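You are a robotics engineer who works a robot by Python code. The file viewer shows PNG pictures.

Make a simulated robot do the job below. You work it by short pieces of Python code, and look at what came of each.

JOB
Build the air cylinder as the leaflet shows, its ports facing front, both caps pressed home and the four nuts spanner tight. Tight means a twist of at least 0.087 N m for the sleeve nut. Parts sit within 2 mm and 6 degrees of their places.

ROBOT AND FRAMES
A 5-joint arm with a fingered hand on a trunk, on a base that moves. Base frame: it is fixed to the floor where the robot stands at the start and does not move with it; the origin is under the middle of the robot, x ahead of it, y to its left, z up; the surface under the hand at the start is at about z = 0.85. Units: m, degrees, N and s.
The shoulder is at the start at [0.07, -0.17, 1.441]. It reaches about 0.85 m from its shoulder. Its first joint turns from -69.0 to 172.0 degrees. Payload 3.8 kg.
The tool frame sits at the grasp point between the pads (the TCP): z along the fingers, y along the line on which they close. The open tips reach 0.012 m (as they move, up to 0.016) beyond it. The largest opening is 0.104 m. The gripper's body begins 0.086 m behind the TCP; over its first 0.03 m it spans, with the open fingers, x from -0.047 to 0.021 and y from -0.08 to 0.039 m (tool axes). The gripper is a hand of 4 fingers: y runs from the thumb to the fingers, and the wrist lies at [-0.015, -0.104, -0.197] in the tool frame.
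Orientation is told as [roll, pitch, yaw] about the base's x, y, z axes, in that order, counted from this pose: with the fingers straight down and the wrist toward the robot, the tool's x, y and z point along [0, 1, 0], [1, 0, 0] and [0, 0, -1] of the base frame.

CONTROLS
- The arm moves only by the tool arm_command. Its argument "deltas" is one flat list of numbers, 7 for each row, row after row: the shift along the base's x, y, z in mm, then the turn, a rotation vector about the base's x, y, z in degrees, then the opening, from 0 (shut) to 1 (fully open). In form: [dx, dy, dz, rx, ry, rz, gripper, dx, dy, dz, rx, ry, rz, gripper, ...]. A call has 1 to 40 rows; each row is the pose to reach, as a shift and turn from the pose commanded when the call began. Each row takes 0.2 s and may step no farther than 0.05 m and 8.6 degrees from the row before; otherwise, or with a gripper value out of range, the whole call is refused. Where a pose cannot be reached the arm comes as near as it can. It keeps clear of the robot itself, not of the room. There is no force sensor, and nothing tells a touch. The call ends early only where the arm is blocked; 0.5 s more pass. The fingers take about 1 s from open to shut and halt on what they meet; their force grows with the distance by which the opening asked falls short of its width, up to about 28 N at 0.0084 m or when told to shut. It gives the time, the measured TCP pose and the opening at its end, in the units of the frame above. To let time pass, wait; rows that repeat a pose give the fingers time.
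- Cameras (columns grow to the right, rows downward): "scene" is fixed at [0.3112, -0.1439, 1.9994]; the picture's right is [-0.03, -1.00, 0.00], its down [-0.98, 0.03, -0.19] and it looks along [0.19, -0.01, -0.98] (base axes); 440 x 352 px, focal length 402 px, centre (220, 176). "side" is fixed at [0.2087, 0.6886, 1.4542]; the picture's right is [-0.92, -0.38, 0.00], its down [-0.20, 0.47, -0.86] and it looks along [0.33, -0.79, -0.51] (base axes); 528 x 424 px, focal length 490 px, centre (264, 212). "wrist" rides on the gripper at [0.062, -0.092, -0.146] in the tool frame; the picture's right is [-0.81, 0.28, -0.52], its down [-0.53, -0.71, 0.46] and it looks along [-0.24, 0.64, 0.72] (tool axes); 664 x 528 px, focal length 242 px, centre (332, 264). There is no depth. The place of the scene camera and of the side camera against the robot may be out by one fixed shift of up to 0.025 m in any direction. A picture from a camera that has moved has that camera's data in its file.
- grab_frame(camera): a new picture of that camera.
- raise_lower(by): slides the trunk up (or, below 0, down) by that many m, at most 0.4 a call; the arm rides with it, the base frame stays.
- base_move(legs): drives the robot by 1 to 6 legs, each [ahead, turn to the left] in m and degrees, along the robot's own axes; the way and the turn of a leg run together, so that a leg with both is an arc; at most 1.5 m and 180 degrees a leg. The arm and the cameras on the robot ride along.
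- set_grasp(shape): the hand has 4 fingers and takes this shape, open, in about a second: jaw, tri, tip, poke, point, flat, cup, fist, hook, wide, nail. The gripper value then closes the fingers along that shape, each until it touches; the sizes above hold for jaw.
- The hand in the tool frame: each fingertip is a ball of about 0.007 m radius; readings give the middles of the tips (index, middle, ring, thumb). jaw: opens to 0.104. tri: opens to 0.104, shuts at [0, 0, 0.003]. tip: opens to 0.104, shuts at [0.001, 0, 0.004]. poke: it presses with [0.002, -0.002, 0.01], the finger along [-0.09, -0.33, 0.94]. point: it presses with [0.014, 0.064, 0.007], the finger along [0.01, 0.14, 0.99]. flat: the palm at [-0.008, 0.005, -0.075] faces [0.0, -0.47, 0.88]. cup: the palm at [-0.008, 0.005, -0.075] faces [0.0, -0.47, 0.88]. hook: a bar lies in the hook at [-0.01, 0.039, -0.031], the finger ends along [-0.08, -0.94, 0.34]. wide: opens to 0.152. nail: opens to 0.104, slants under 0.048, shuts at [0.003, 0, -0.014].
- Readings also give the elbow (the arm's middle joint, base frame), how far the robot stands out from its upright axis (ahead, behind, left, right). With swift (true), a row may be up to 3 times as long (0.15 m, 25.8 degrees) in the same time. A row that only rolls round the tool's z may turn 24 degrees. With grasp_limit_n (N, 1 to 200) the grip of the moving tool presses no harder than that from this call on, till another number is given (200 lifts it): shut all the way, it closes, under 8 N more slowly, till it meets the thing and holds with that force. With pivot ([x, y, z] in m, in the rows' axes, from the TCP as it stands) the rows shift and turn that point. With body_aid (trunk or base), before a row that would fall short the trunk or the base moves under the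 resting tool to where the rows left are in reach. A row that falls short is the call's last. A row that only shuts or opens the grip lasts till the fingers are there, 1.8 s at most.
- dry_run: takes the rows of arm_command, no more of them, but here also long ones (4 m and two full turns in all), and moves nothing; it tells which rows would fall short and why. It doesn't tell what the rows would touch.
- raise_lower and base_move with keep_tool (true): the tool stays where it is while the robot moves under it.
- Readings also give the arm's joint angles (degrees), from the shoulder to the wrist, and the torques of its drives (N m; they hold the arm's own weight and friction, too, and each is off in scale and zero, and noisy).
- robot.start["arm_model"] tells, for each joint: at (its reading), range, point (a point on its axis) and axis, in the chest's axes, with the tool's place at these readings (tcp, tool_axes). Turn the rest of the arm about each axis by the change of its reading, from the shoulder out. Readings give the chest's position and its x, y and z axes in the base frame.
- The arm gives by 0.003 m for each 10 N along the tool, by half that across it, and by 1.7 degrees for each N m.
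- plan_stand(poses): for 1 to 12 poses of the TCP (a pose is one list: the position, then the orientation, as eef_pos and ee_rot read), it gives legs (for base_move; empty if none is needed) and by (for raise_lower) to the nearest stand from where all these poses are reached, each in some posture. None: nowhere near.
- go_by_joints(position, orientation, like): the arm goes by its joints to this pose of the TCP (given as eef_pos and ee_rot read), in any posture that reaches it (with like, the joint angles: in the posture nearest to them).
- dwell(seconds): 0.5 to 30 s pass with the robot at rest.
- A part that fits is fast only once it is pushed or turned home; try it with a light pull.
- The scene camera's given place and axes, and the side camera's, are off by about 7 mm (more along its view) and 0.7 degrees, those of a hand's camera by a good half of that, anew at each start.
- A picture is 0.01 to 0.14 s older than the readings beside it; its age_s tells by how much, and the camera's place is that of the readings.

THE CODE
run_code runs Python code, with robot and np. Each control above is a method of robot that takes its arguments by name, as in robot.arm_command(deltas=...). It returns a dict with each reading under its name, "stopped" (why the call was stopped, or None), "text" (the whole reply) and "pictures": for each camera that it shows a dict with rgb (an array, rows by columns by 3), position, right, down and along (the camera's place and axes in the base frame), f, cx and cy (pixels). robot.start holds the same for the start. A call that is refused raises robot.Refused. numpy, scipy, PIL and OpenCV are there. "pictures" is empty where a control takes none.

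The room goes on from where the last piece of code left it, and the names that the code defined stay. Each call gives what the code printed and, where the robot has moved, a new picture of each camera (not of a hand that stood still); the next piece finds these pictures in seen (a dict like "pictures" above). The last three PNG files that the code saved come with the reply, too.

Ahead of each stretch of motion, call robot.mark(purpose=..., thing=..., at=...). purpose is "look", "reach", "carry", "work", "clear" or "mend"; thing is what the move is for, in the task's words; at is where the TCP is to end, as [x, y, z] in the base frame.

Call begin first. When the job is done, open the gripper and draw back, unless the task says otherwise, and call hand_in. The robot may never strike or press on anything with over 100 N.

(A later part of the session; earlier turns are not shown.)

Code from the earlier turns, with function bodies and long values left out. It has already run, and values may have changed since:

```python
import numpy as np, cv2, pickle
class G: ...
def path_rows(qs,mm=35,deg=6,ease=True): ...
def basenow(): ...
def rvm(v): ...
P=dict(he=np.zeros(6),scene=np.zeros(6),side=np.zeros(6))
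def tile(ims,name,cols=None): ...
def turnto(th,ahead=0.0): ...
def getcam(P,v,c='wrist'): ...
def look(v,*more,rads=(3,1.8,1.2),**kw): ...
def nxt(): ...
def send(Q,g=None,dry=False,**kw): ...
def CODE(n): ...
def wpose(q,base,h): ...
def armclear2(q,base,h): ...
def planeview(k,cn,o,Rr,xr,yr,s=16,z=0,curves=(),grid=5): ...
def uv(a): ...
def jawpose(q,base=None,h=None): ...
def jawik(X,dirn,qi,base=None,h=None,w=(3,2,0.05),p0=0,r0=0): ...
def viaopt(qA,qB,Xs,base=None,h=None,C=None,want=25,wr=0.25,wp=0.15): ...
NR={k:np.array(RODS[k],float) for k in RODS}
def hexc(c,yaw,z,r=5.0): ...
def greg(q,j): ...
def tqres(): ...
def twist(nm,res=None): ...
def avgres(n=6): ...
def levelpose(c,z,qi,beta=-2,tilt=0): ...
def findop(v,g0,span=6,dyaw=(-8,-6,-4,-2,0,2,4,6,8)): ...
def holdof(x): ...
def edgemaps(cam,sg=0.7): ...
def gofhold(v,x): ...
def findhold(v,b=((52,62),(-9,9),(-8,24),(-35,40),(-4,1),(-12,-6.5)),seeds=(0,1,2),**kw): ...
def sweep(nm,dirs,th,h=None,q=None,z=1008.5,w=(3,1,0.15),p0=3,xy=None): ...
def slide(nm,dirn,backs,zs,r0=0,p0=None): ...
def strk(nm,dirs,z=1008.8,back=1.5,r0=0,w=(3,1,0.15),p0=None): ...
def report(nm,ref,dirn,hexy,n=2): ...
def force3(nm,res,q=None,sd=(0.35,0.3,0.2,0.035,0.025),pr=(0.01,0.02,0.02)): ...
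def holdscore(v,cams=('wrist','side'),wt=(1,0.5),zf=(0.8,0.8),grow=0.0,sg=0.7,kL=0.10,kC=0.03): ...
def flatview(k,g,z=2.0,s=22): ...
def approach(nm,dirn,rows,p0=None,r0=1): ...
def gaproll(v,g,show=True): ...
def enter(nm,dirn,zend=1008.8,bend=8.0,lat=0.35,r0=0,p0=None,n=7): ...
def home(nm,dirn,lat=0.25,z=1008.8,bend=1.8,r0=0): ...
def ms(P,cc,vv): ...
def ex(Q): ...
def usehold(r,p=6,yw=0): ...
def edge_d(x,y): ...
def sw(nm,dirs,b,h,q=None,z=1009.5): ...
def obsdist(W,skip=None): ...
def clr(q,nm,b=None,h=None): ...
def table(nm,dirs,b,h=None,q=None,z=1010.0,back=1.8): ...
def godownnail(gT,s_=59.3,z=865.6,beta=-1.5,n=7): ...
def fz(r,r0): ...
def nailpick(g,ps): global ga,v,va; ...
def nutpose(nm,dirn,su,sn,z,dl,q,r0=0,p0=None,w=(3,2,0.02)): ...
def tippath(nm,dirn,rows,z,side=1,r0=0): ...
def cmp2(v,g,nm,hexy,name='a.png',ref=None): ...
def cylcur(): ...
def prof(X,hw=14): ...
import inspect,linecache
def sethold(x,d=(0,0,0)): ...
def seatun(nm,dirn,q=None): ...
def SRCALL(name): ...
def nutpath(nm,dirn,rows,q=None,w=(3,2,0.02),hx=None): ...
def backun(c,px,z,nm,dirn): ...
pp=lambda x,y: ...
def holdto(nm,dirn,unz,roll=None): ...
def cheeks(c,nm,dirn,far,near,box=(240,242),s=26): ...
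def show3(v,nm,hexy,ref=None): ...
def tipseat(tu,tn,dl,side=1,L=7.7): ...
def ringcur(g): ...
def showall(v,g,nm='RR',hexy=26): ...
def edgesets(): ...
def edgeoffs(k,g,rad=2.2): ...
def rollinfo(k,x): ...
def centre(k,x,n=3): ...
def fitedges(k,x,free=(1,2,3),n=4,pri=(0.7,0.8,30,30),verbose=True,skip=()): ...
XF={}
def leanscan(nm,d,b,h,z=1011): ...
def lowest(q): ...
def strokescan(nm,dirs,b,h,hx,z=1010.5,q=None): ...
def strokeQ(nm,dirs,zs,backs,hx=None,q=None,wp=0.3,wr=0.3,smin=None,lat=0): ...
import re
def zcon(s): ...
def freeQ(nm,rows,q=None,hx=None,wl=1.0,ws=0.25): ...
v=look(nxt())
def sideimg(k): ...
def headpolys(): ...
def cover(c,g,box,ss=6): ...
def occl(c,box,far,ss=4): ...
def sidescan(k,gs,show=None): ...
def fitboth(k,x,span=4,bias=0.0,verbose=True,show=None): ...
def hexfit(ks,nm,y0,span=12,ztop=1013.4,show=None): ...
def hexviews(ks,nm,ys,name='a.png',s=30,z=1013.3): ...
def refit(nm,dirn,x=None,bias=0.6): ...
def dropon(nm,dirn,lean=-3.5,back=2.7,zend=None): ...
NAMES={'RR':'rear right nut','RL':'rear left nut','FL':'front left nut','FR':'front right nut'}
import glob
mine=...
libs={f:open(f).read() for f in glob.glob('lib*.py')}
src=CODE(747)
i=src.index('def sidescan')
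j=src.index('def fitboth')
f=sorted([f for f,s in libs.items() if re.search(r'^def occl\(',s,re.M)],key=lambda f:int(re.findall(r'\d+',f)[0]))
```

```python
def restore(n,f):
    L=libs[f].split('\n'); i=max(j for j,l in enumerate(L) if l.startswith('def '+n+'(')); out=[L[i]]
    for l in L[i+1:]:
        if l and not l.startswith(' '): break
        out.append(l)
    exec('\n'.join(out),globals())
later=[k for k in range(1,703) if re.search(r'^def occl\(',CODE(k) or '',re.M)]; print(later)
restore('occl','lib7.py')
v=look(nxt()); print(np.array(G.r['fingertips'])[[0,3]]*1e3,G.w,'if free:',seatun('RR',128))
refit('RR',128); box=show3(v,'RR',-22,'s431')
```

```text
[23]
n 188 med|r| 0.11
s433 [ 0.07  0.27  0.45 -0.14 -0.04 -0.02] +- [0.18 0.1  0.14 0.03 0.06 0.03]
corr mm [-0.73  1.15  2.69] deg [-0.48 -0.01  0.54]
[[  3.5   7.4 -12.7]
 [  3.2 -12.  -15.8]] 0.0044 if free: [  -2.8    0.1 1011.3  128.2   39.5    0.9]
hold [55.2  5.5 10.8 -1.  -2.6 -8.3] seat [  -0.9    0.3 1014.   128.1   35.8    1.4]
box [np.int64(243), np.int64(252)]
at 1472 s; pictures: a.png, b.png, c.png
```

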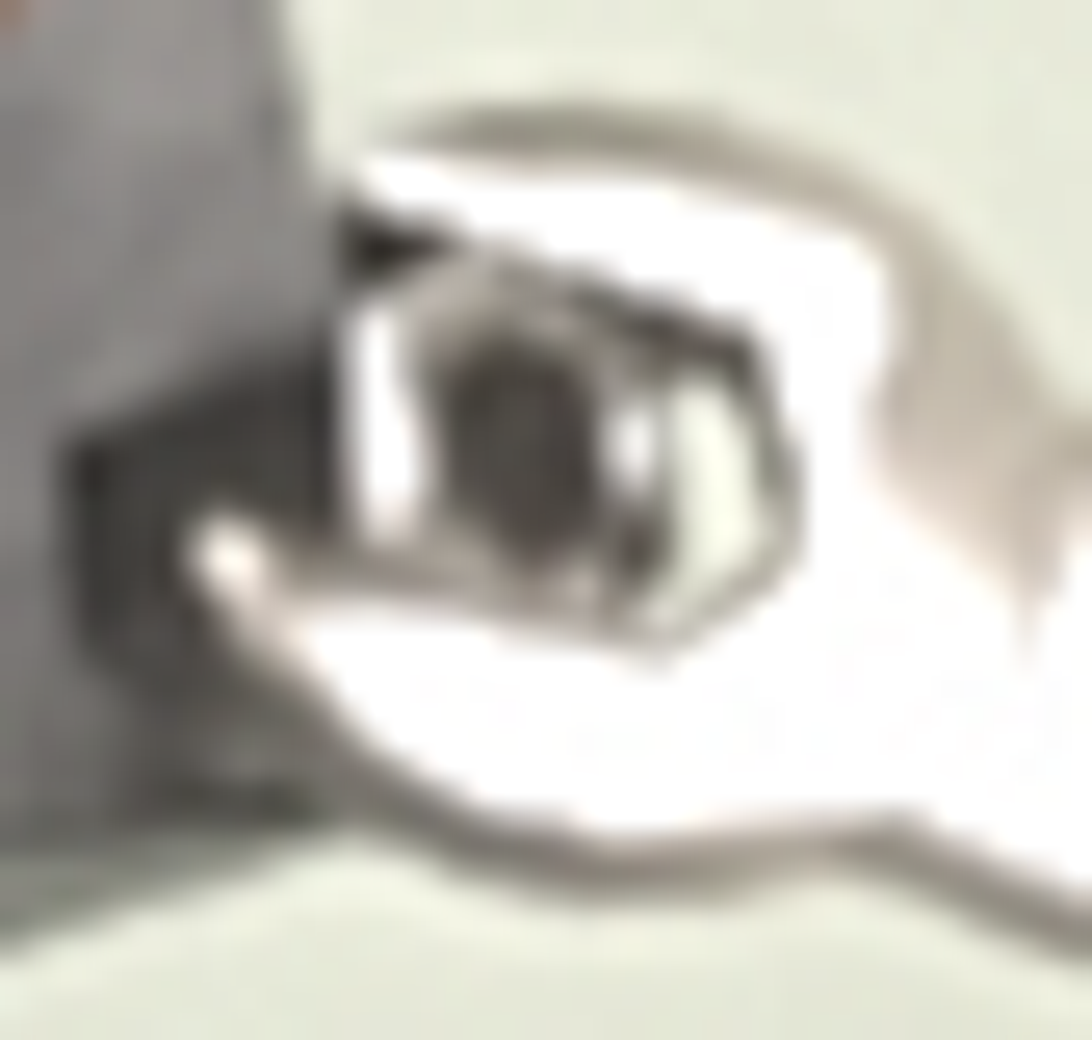

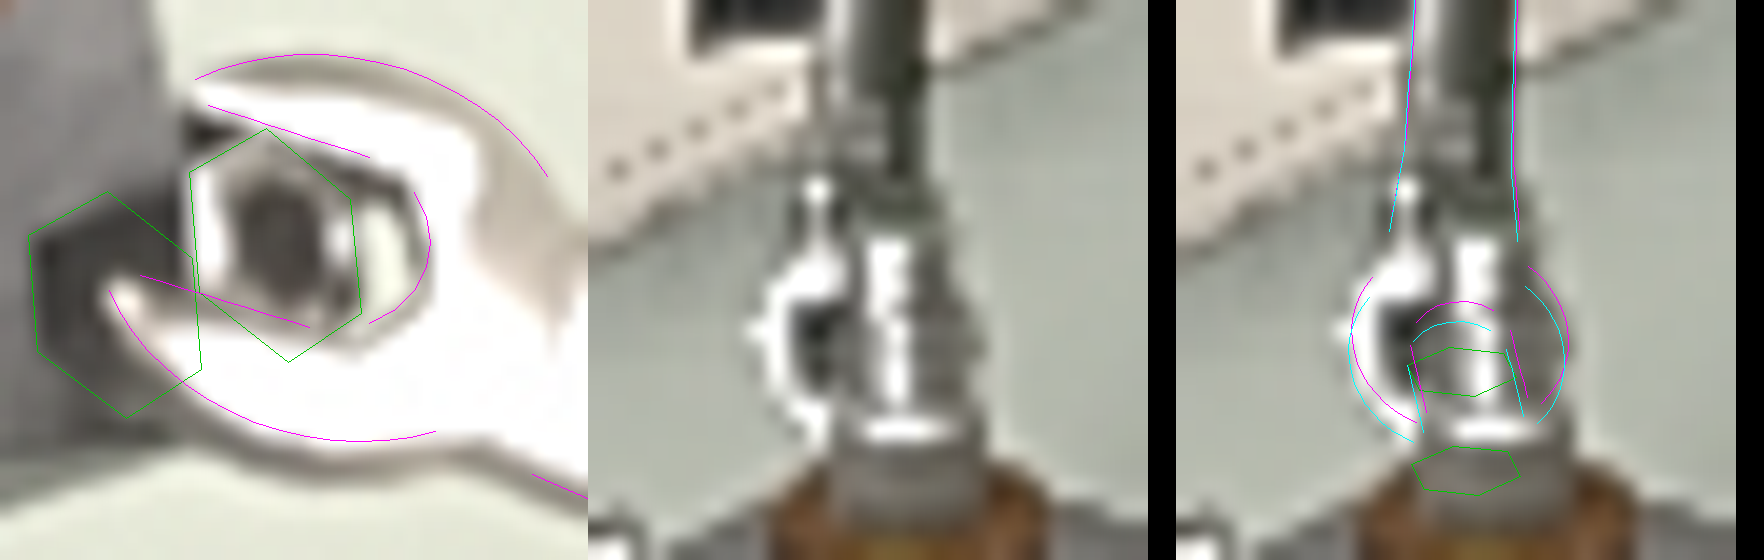

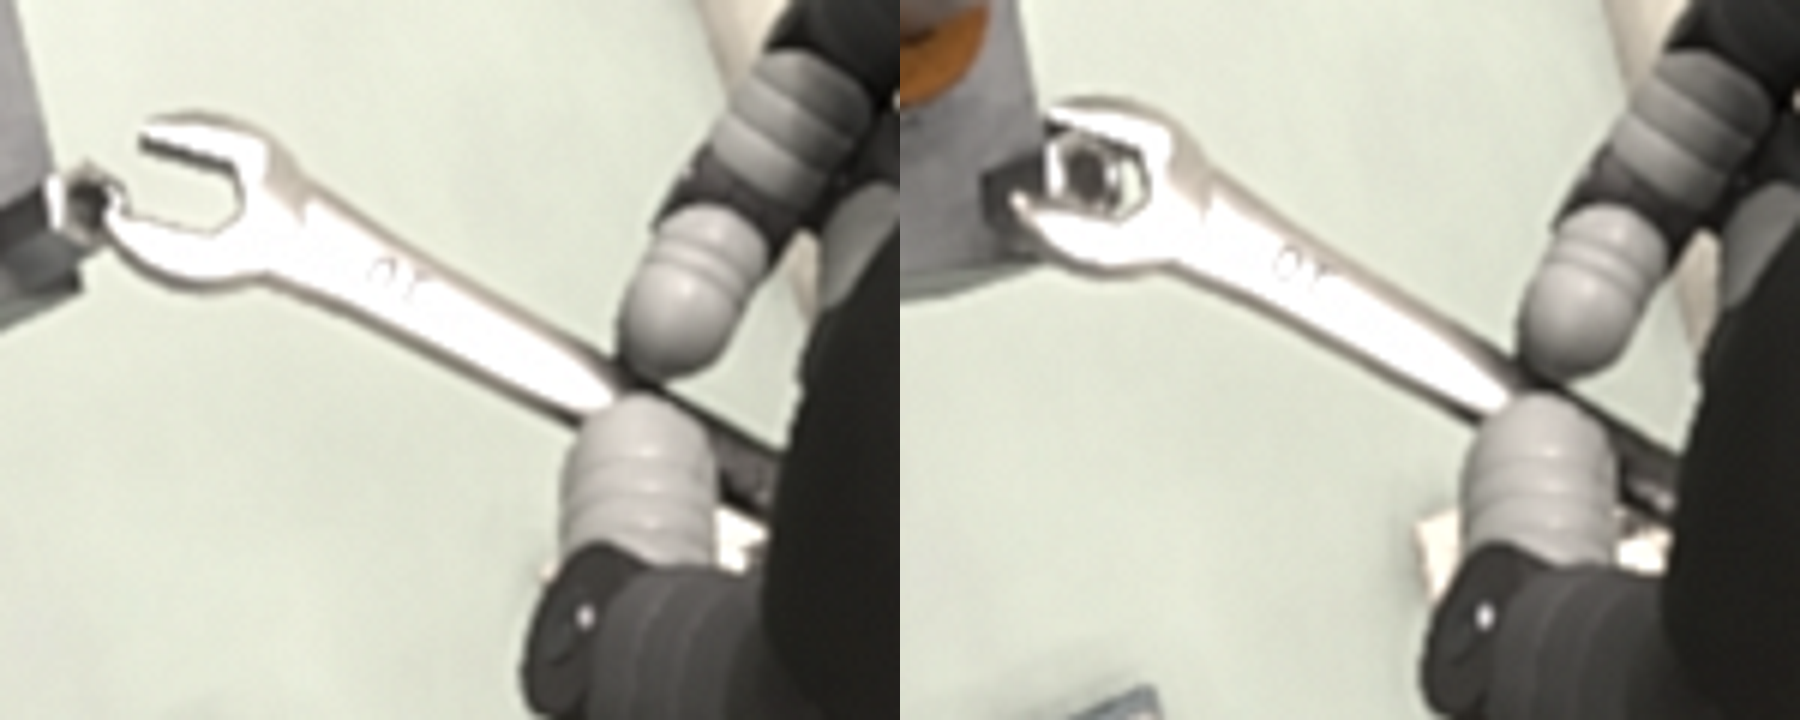

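```python
def sink(nm,dirn,zend=1010.0,back=2.4):
    s0=seatun(nm,dirn); rows=[(s0[0]+t*(-back-s0[0]),n_,s0[2]+t*(zend-s0[2]),l_,s0[3]-dirn+dd) for t,n_,l_,dd in ((0.2,-0.2,0.6,0.5),(0.45,-0.6,0,0.8),(0.7,-0.3,-0.5,0),(0.9,0.3,-0.3,-0.6),(1,0.2,0,-0.5))]
    Q=nutpath(nm,dirn,rows); robot.mark(purpose='work',thing=NAMES[nm],at=list(wpose(Q[-1],basenow(),G.h)[0]*1e-3)); send(Q,0)
def turn(nm,d1,d0=None,z=1009.6,back=1.7,step=6.0,smin=None,**kw):
    s0=seatun(nm,jawpose(G.q)[1][0]); d0=s0[3]; n=int(np.ceil((d0-d1-4)/step)); dirs=np.r_[d0-1,np.linspace(d0-3.5,d1+1.2,n+1),d1]; k=np.clip(np.arange(1,len(dirs)+1)/4,0,1)
    Q=strokeQ(nm,dirs,s0[2]+k*(z-s0[2]),-s0[0]+k*(back+s0[0]),lat=s0[1]*(1-k),smin=None if smin is None else smin(dirs),**kw); assert np.abs(np.diff(np.r_[[G.q],Q],axis=0)).max()<8.5 and min(clr(q,nm)[1] for q in Q)>3; return Q
def dostroke(nm,Q):
    global v
    robot.mark(purpose='work',thing=NAMES[nm],at=list(wpose(Q[-1],basenow(),G.h)[0]*1e-3)); G.keep=(G.dp.copy(),G.dR.copy())
    send(Q,0); r=tqres(); v=look(nxt()); L=np.r_[[r],avgres(2)]; print(L.round(2)); print(np.array(G.r['fingertips'])[[0,3]].ravel()*1e3,G.w,'model:',seatun(nm,jawpose(G.q)[1][0])); print(force3(nm,L.mean(0)))
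sink('RR',128,zend=1009.6); v=look(nxt()); refit('RR',128); s0=seatun('RR',128); ref=v
if s0[2]<1012.3 and abs(s0[1])<1:
    holdto('RR',128,[s0[0],0,s0[2]]); HX0=G.hx.copy(); dostroke('RR',turn('RR',21)); box=show3(v,'RR',21-86,ref)
else: box=show3(v,'RR',-22,'s433')
```

```text
end [127.6  33.2  -0. ] [-31.2  59.2 110.7 -47.4  48.3] clear [ 1.8 45.9] step 2.5
n 181 med|r| 0.10
s434 [ 0.21 -0.81 -0.31 -0.08  0.01 -0.05] +- [0.17 0.09 0.13 0.03 0.05 0.03]
corr mm [-0.64  1.05  2.5 ] deg [-0.01  0.01  0.27]
hold [55.4  4.8 10.1 -1.6 -2.6 -8.3] seat [  -1.8    0.4 1010.1  127.8   32.1    0.4]
hold [55.5  5.2 10.2 -1.6 -2.6 -8.3] [  -1.8   -0.  1010.1  127.4   32.1    0.2]
126:s+31 p+10 r-2[2,46] 123:s+31 p+10 r-2[2,46] 118:s+29 p+10 r-2[2,46] 112:s+28 p+10 r-2[2,46] 106:s+26 p+10 r-2[2,46] 101:s+24 p+10 r-2[3,46] 95:s+22 p+10 r-2[3,46] 90:s+19 p+10 r-2[3,46] 84:s+16 p+10 r-2[3,45] 78:s+13 p+10 r-2[4,41] 73:s+9 p+10 r-1[4,37] 67:s+5 p+10 r-1[5,33] 61:s+4 p+10 r+0[5,29] 56:s+4 p+10 r+1[5,25] 50:s+3 p+10 r+3[5,21] 44:s+3 p+9 r+4[5,18] 39:s+4 p+9 r+5[5,15] 33:s+5 p+9 r+6[5,13] 27:s+7 p+8 r+6[5,11] 22:s+4 p+8 r+7[5,8] 21:s+3 p+8 r+7[5,7] qe [  -7.   30.  110. -113.  120.] step 6.9 self 80
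n 152 med|r| 0.13
s435 [-0.19 -0.82 -1.29 -0.13 -0.07  0.09] +- [0.13 0.13 0.19 0.04 0.06 0.04]
corr mm [-0.78 -1.45  2.84] deg [-0.07 -0.12  0.33]
[[ 0.18 -0.66  1.24  0.25 -0.03]
 [ 0.66 -0.03  1.3   0.33 -0.06]
 [ 0.86  0.1   0.95  0.37 -0.06]]
[  3.4   8.2 -13.    1.1 -12.6 -13.6] 0.0042 model: [  -2.9   -2.  1010.1   21.1    3.4   -0. ]
twist 0.161 +- 0.027 | F tang 2.8 in 0.1 up 1.8 (+-[0.5 0.3 0.6]) left over [-0.55  0.42  0.15  0.01 -0.03]
box [np.int64(240), np.int64(250)]
at 1478 s; pictures: scene, wrist, side, a.png, b.png, c.png
```

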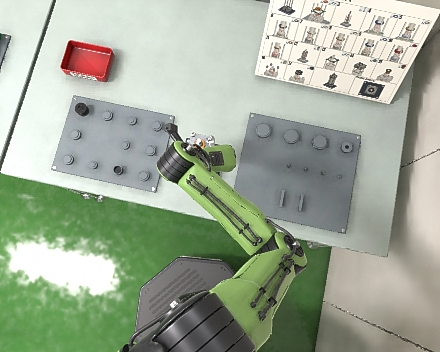

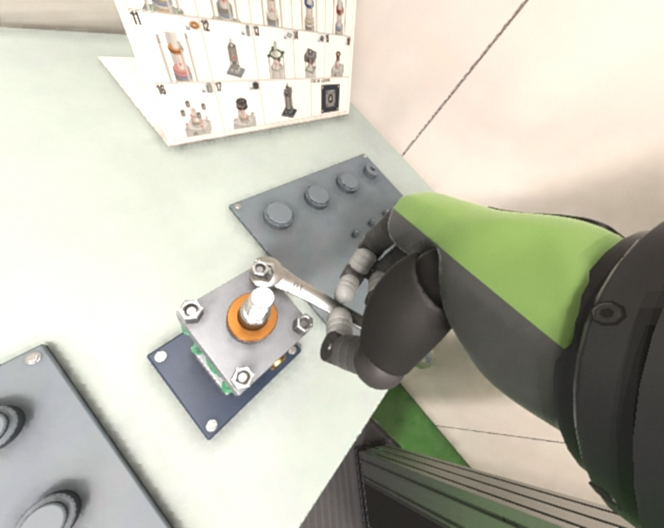

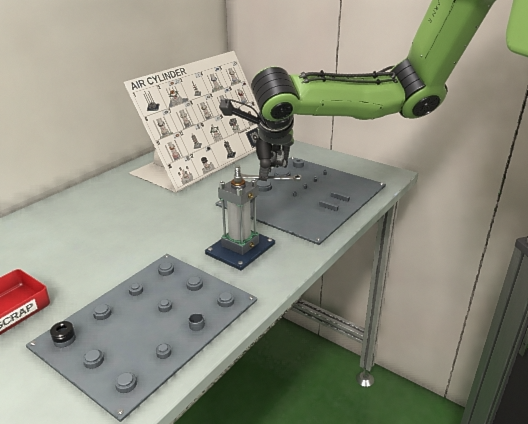

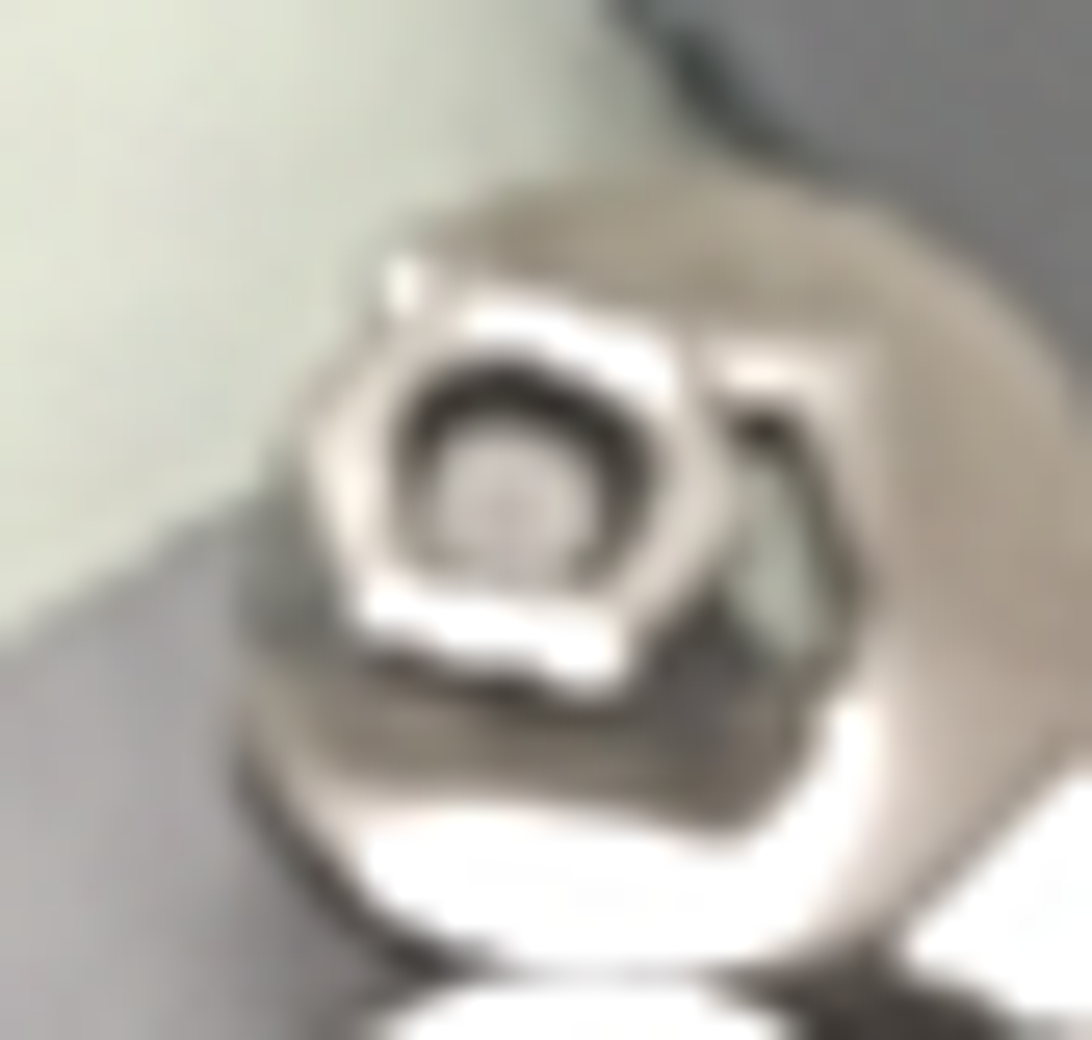

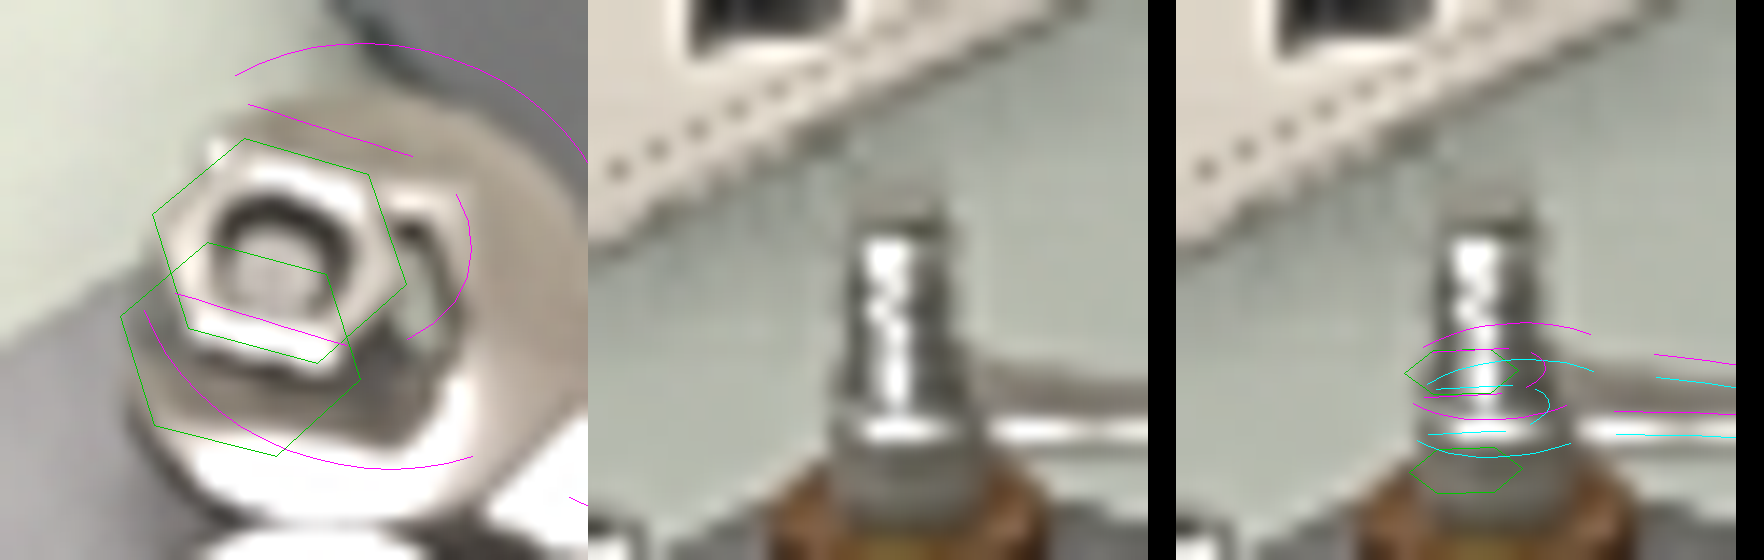

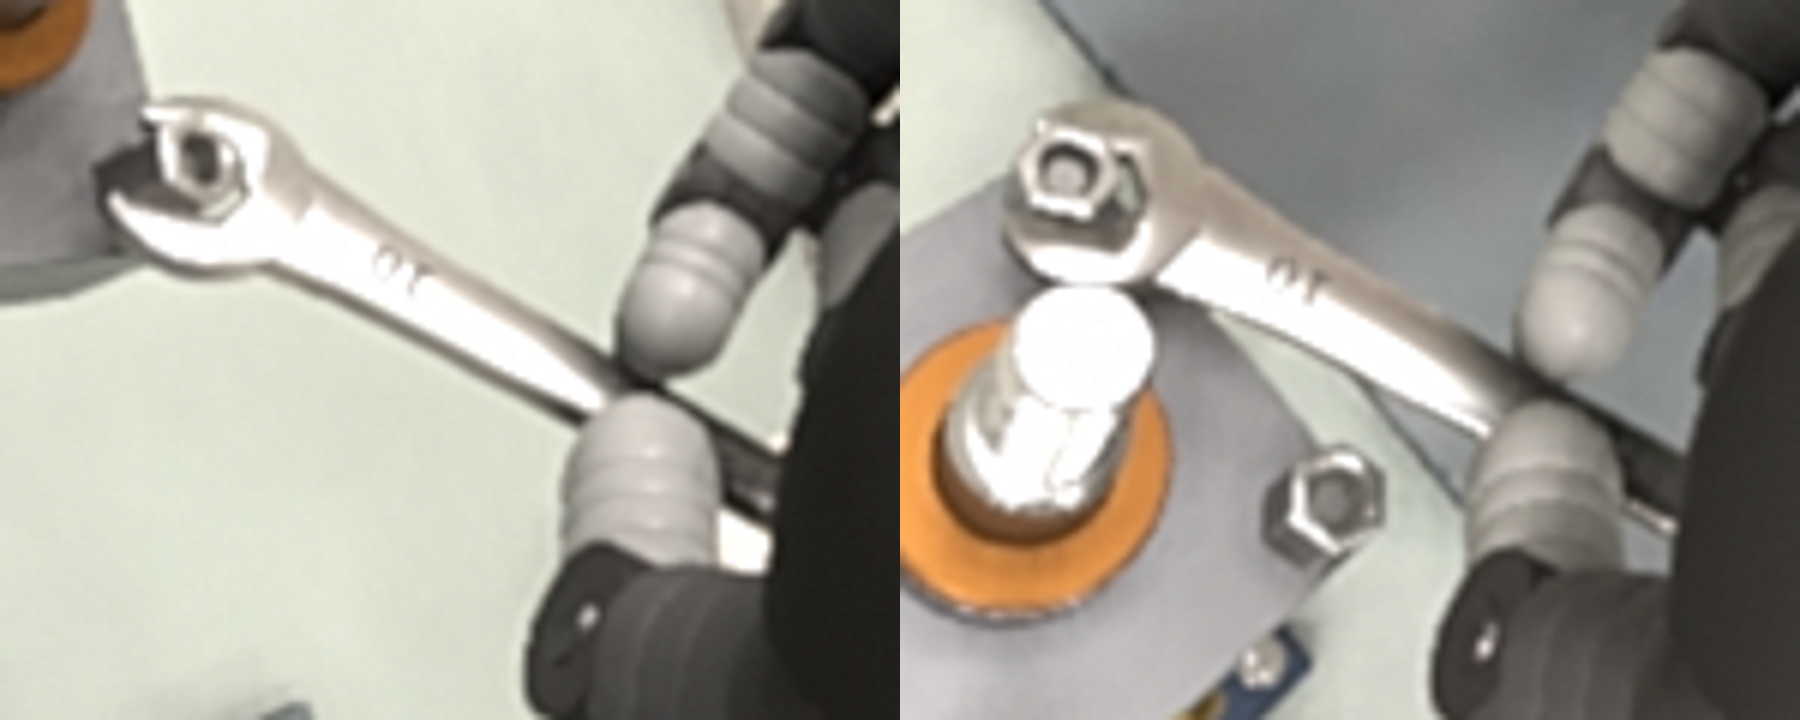

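```python
G.dp=np.array([-0.77,0.03,3.0])*1e-3; G.dR=rvm(np.array([-0.03,-0.07,0.41])); print(G.hx,seatun('RR',21))
def offQ(nm,dflat,slope,lean=0.0):
    s0=seatun(nm,jawpose(G.q)[1][0]); z=s0[2]; t=np.tan(np.radians(slope)); d0=s0[3]
    return freeQ(nm,[(d0+0.4*(dflat-d0),s0[0],0.5*s0[1],z,lean,s0[4]),(d0+0.85*(dflat-d0),s0[0],0,z,lean,slope),(dflat,s0[0]-0.5,0,z+0.2*t,lean,slope)]+[(dflat,s0[0]-b_,0,z+b_*t,lean,slope) for b_ in (3,6.5,10,12.5)])
HXE=G.hx.copy(); hx=HXE.copy(); hx[3]=6; sethold(hx); Q1=offQ('RR',27.5,6)
hx=np.array([55.5,5.0,9,2.5,-2.6,-8.3]); sethold(hx)
print('FL',strokescan('FL',[103,90,77,60,45,30,15,7],basenow(),G.h,hx,z=1010))
qH,a,e=jawik(np.r_[NR['FL']-4*uv(103)+1.3*uv(193),1024],103,np.array([-10,45,110,-90,50.]),w=(3,2,0.02),r0=-3,p0=20); print(qH.round(1),a.round(1),e,clr(qH,None))
W=viaopt(Q1[-1],qH,[(578,-133,1020),(563,-126,1030),(555,-106,1032),(558,-85,1029)],wr=0.3,wp=0.1); Q2=path_rows([Q1[-1]]+W,mm=13,deg=4.5)
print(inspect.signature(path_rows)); 
for q in Q2: c,a=jawpose(q); print(c.round(),a.round(),np.round(clr(q,None)),round(armclear2(q,basenow(),G.h)[0]))
```

```text
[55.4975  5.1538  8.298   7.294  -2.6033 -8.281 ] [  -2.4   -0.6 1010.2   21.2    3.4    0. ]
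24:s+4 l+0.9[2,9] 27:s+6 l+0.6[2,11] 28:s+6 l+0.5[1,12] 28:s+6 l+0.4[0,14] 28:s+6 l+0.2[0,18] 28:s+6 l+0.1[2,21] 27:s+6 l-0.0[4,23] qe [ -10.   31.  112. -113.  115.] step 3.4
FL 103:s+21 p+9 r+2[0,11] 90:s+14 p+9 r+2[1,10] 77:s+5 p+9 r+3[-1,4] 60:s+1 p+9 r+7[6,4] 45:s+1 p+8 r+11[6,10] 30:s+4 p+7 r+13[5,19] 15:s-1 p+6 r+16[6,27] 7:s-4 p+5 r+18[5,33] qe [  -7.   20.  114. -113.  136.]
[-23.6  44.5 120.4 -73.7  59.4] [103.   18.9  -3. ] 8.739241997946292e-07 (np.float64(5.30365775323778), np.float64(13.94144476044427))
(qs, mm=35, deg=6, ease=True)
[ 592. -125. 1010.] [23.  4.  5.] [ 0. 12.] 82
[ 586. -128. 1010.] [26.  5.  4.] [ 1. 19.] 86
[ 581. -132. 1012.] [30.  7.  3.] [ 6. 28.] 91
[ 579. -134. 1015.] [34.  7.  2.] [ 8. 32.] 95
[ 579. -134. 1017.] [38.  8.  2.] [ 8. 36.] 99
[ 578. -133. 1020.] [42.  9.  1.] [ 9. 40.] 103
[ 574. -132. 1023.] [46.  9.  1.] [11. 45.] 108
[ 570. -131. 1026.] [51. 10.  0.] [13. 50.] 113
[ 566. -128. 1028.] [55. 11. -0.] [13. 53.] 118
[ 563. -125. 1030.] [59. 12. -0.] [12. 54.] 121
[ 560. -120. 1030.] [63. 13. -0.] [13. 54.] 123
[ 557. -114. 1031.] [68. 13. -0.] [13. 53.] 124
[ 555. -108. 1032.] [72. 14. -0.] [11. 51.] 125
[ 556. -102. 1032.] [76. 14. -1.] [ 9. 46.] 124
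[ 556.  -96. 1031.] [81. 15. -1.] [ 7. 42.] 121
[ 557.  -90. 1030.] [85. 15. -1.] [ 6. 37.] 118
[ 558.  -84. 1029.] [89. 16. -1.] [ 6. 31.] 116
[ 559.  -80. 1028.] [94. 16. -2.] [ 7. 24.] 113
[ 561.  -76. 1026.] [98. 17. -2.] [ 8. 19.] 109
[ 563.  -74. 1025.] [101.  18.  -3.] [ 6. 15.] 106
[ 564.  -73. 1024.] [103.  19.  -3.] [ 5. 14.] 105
at 1478 s; pictures: none, as the robot has not moved
```

```python
bb=basenow()
for th in (41.6,44,47):
    b=np.array([bb[0],bb[1],th]); print('th',th)
    print(' FL',strokescan('FL',[103,95,86,77,68,55,40,25,7],b,G.h,hx,z=1010.3)); print('   lean range',leanscan('FL',103,b,G.h))
    print(' RL',strokescan('RL',[163,148,133,118,103,90,80,73],b,G.h,hx,z=1010.3)); print('   lean range',leanscan('RL',163,b,G.h),leanscan('RL',135,b,G.h),leanscan('RL',103,b,G.h))
```

```text
th 41.6
 FL 103:s+24 p+9 r+3[1,10] 95:s+20 p+9 r+2[1,12] 86:s+16 p+9 r+2[3,12] 77:s+11 p+9 r+2[3,7] 68:s+5 p+9 r+3[5,5] 55:s+4 p+9 r+6[6,6] 40:s+5 p+8 r+8[5,14] 25:s+1 p+7 r+11[6,22] 7:s-5 p+6 r+15[5,34] qe [ -10.   23.  115. -113.  142.]
   lean range +28/+23/+15/(-6)
 RL 163:s+46 p+8 r+6[1,35] 148:s+41 p+9 r+2[2,33] 133:s+37 p+9 r+2[2,28] 118:s+33 p+9 r+2[2,23] 103:s+28 p+9 r+2[3,19] 90:s+24 p+9 r+2[3,17] 80:s+20 p+9 r+2[1,14] 73:s+17 p+9 r+2[-0,12] qe [-15.  40. 112. -94.  79.]
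   lean range +48/+44/+40/+36 +41/+38/+33/+25 +32/+28/+23/+12
th 44
 FL 103:s+26 p+9 r+3[2,9] 95:s+22 p+9 r+2[2,11] 86:s+19 p+9 r+2[3,14] 77:s+15 p+9 r+2[4,11] 68:s+10 p+9 r+3[5,7] 55:s+5 p+9 r+4[6,7] 40:s+8 p+8 r+6[5,14] 25:s+1 p+8 r+9[6,23] 7:s-6 p+7 r+13[5,34] qe [ -12.   25.  116. -113.  145.]
   lean range +30/+25/+13/(-4)
 RL 163:s+47 p+6 r+13[1,34] 148:s+37 p+9 r+3[2,32] 133:s+36 p+9 r+2[2,28] 118:s+33 p+9 r+2[2,23] 103:s+30 p+9 r+2[3,18] 90:s+26 p+9 r+2[3,15] 80:s+23 p+9 r+2[2,15] 73:s+21 p+9 r+2[0,13] qe [-15.  42. 112. -98.  79.]
   lean range +44/+39/+34/+30 +41/+36/+28/+15 +34/+30/+24/(-7)
th 47
 FL 103:s+29 p+9 r+4[3,7] 95:s+25 p+9 r+2[2,9] 86:s+23 p+9 r+2[3,11] 77:s+21 p+9 r+2[4,15] 68:s+18 p+9 r+2[4,13] 55:s+12 p+9 r+2[5,11] 40:s+8 p+9 r+4[5,15] 25:s+0 p+9 r+6[6,24] 7:s-8 p+8 r+11[5,35] qe [ -15.   27.  116. -113.  150.]
   lean range +32/+27/(-3)/(-3)
 RL 163:s+46 p+2 r+19[1,33] 148:s+33 p+8 r+5[2,32] 133:s+31 p+9 r+2[3,26] 118:s+32 p+9 r+1[3,24] 103:s+30 p+9 r+1[3,18] 90:s+28 p+9 r+1[3,15] 80:s+28 p+9 r+2[3,12] 73:s+27 p+9 r+2[2,11] qe [ -16.   43.  112. -103.   79.]
   lean range +33/+27/+24/+21 +40/+30/(-1)/(-1) +37/+32/+26/(-6)
at 1478 s; pictures: none, as the robot has not moved
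```

```python
b2=np.array([bb[0],bb[1],43.0]); sethold(hx)
qM,a,e=jawik(np.array([549,-94,1035.]),76,np.array([-15,38,115,-90,80.]),b2,G.h,w=(3,1,0.3),r0=0,p0=14); print(qM.round(),a.round(1),e,jawpose(qM))
W=viaopt(Q1[-1],qM,[(573,-135,1018),(558,-139,1029)],wr=0.3,wp=0.1); Q2=path_rows(W if False else W,mm=14,deg=4.5) if False else None
qs=[Q1[-1]]+W; Q2=[]
for qa,qb in zip(qs[:-1],qs[1:]):
    n=int(np.ceil(max(np.abs(qb-qa).max()/4.5,np.linalg.norm(jawpose(qb)[0]-jawpose(qa)[0])/10))); Q2+=[qa+(qb-qa)*t for t in np.linspace(0,1,n+1)[1:]]
Q2=np.array(Q2[:-1]+[Q2[-2]+0.75*(Q2[-1]-Q2[-2]),Q2[-1]])
cl=[clr(q,None) for q in Q2]; print([tuple(int(x) for x in c) for c in cl]); ct=[clr(qM,None,np.array([bb[0],bb[1],t])) for t in np.linspace(37.5,43.5,7)]; print([tuple(int(x) for x in c) for c in ct]); assert min(c[0] for c in cl+ct)>4
robot.mark(purpose='clear',thing='rear right nut',at=list(wpose(Q1[-1],bb,G.h)[0]*1e-3)); send(Q1,0)
v=look(nxt()); print(G.w); refit('RR',27.5); box=show3(v,'RR',-62,'s435')
```

```text
[ -27.   46.  126. -100.   86.] [76.  19.6 -1.2] 0.0018861559883842055 (array([ 540.2616, -143.0965, 1035.0061]), array([70.4961, 19.5919, -1.1972]))
[(6, 29), (9, 36), (13, 43), (13, 50), (14, 58), (16, 65), (19, 72), (23, 78), (26, 82), (27, 84)]
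[(27, 84), (21, 77), (17, 70), (16, 63), (17, 56), (15, 50), (15, 44)]
n 154 med|r| 0.12
s436 [ 0.13 -0.45 -0.68 -0.22  0.1  -0.06] +- [0.13 0.16 0.18 0.04 0.05 0.03]
corr mm [0.24 0.21 2.93] deg [-0.09  0.23  0.52]
0.004
hold [55.4  4.6  9.   4.5 -2.6 -8.3] seat [ -14.     0.3 1010.6   28.     6.5    1.7]
box [np.int64(224), np.int64(242)]
at 1480 s; pictures: scene, wrist, side, a.png, b.png, c.png
```

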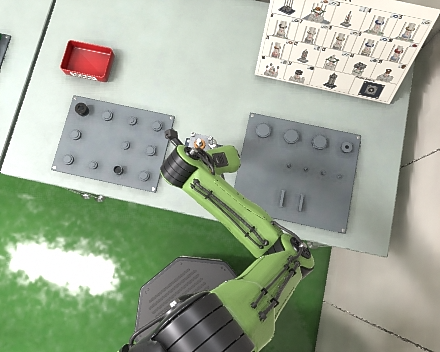

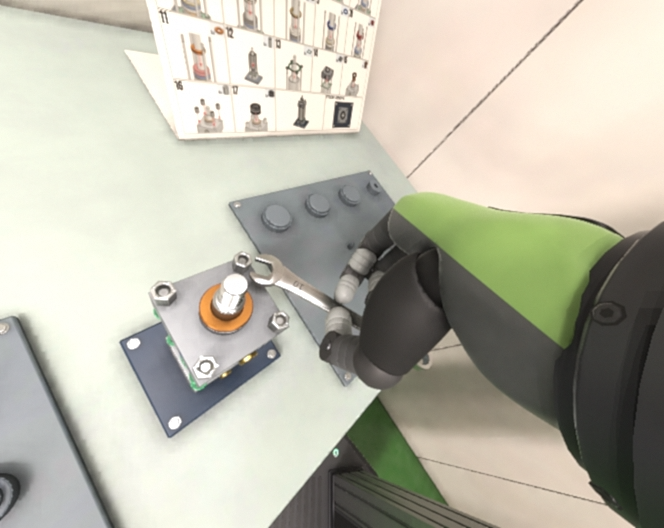

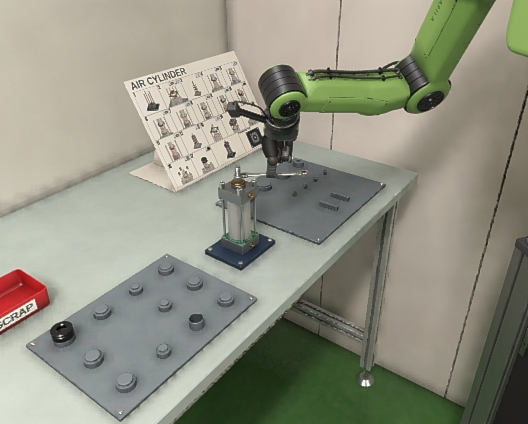

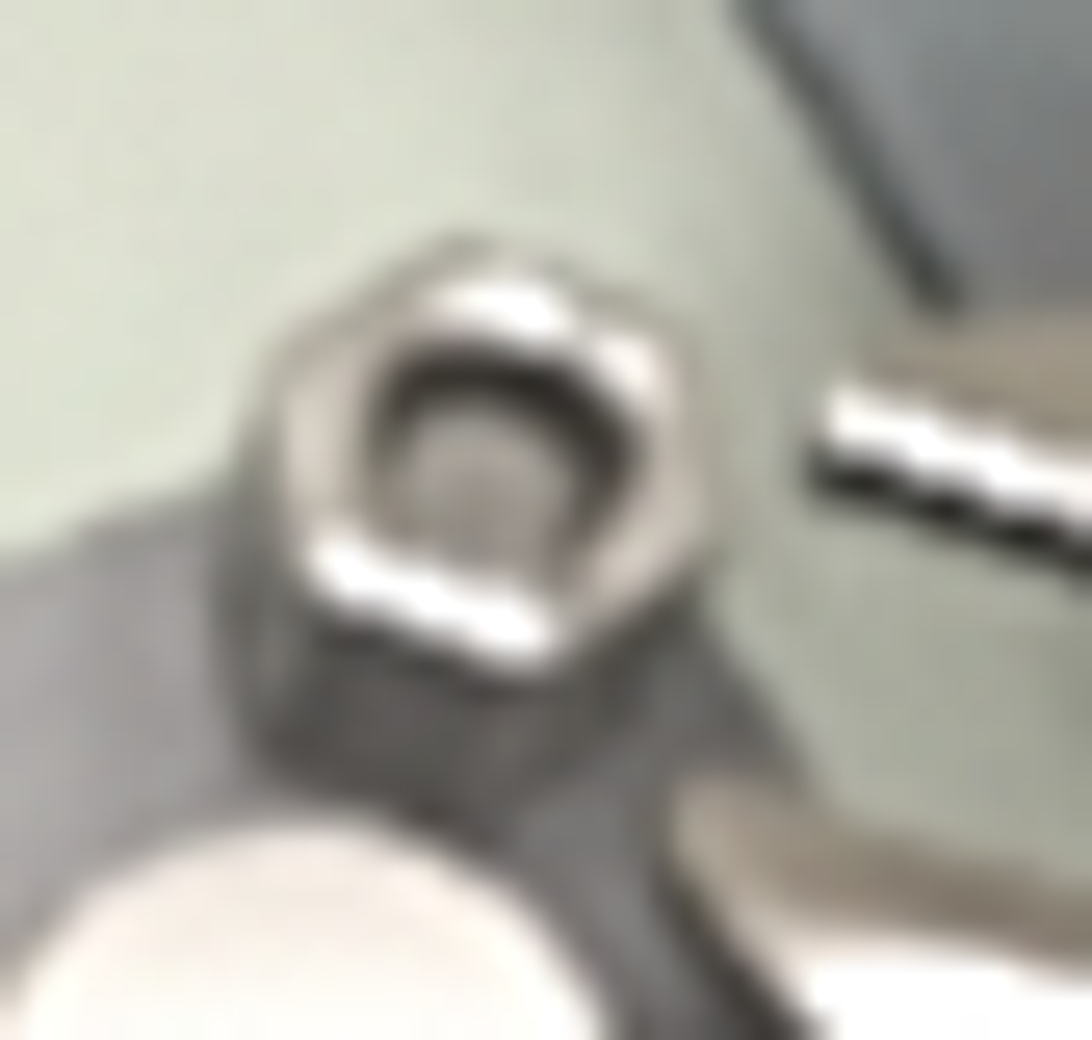

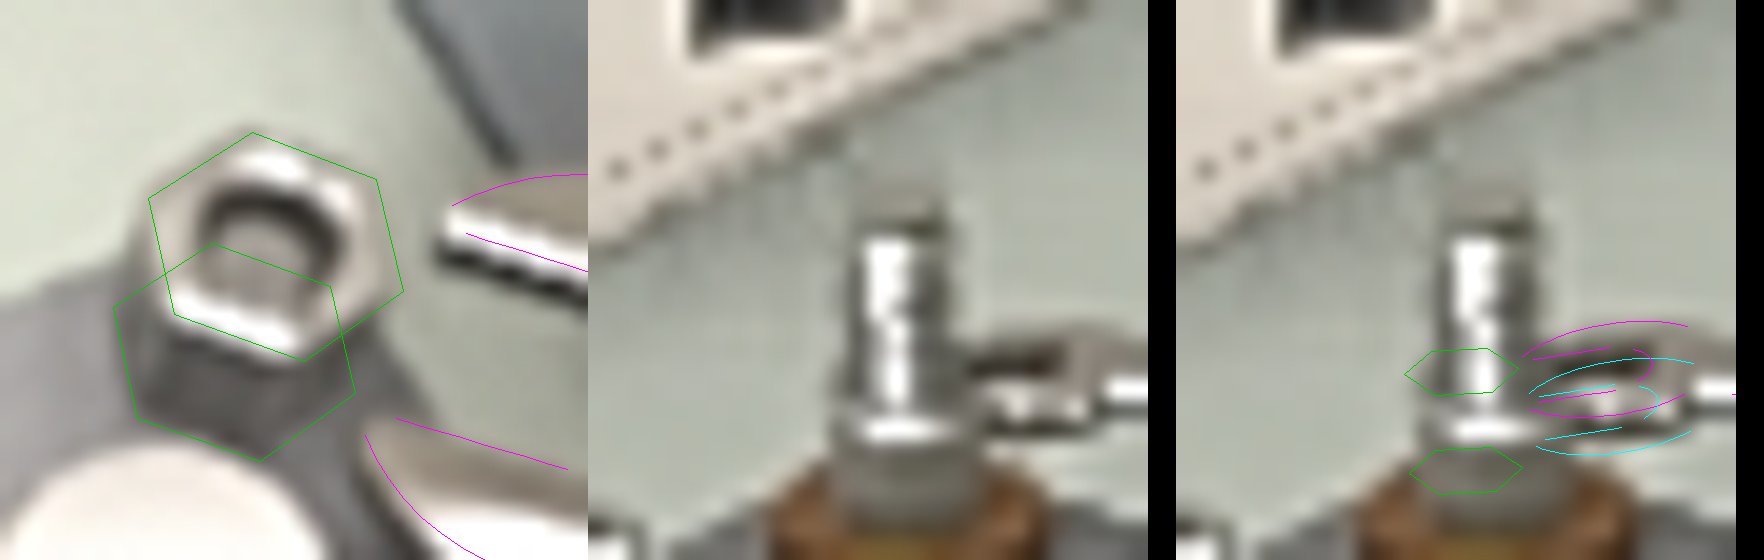

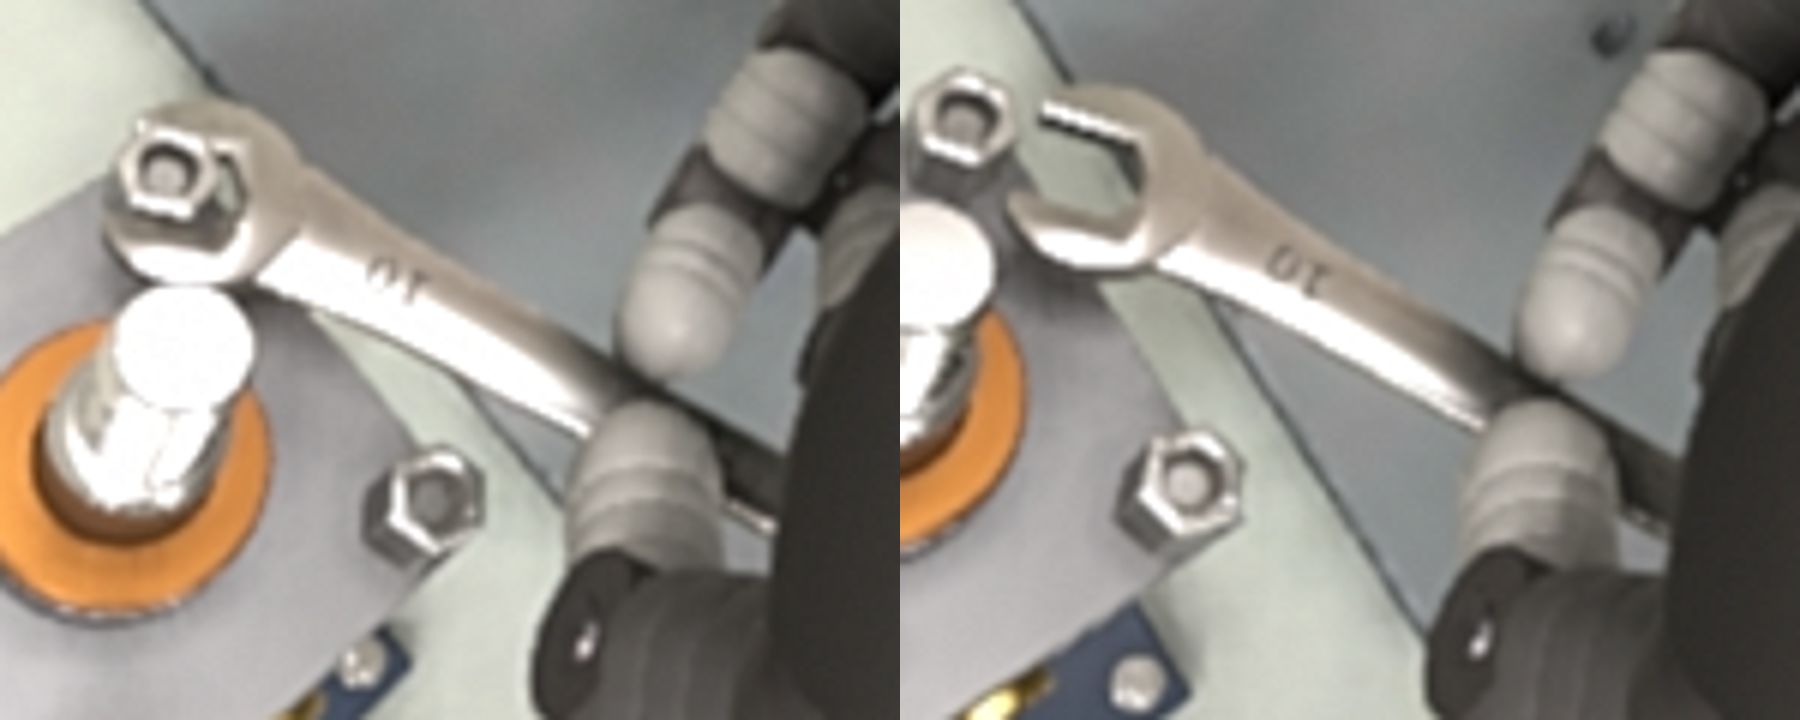

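```python
cl=[clr(q,None) for q in Q2]; assert min(c[0] for c in cl)>4,cl
robot.mark(purpose='carry',thing='spanner',at=[0.552,-0.125,1.04])
send(Q2,0); turnto(43); v=look(nxt(),rads=(8,5,3,1.8,1.2)); bb=basenow(); print(bb,G.w); refit('FL',103)
def glide(qs,mm=10,deg=4.5):
    qs=[G.q]+list(qs); s=np.r_[0,np.cumsum([max(np.abs(b-a).max()/deg,np.linalg.norm(jawpose(b)[0]-jawpose(a)[0])/mm) for a,b in zip(qs[:-1],qs[1:])])]; n=int(np.ceil(s[-1]))+2
    t=np.interp(np.arange(1,n+1),[0,1,n-1,n],[0,0.5*s[-1]/(n-1),s[-1]*(1-0.5/(n-1)),s[-1]]); Q=np.array([[np.interp(t_,s,np.array(qs)[:,j]) for j in range(5)] for t_ in t]); cl=np.array([clr(q,None) for q in Q]); print('rows',n,'clear',cl.min(0).round(1),cl[:,0].round().astype(int).tolist()); return Q,cl.min(0)
qH,a,e=jawik(np.r_[NR['FL']-4.5*uv(103)+1.3*uv(193),1025],103,G.q,w=(3,2,0.02),r0=-3,p0=20); print(qH.round(1),a.round(1),e)
Q,cl=glide(viaopt(G.q,qH,[(556,-83,1031)],wr=0.3,wp=0.1)); assert cl.min()>4
send(Q,0); v=look(nxt()); print(G.w); refit('FL',103); box=show3(v,'FL',13,'s436'); hexviews(['s436',v],'FL',(10,15),name='c.png')
```

```text
n 236 med|r| 0.12
s437 [ 0.44  1.01 -0.5  -0.08 -0.03  0.05] +- [0.21 0.14 0.15 0.04 0.06 0.02]
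corr mm [0.37 0.07 2.41] deg [ 0.3  -0.05  0.3 ]
[ 0.0323 -0.0274 43.0792] 0.0039
hold [56.   4.8  9.2  4.9 -2.6 -8.3] seat [ -20.5   19.2 1034.3   77.    20.1   -3.2]
[-28.5  50.7 122.6 -81.6  67.1] [103.   25.4  -3. ] 4.775724148748843e-06
rows 7 clear [ 5.6 14.3] [13, 11, 10, 9, 9, 7, 6]
n 209 med|r| 0.09
s438 [ 0.25 -1.36  0.11 -0.01 -0.11  0.01] +- [0.21 0.11 0.15 0.03 0.06 0.04]
corr mm [0.56 1.33 2.66] deg [ 0.18 -0.02  0.22]
0.004
hold [55.5  4.1  8.7  7.2 -2.6 -8.3] seat [  -3.9    1.6 1025.7  104.5   25.7   -4.9]
box [np.int64(229), np.int64(254)]
at 1486 s; pictures: scene, wrist, side, a.png, b.png, c.png
```

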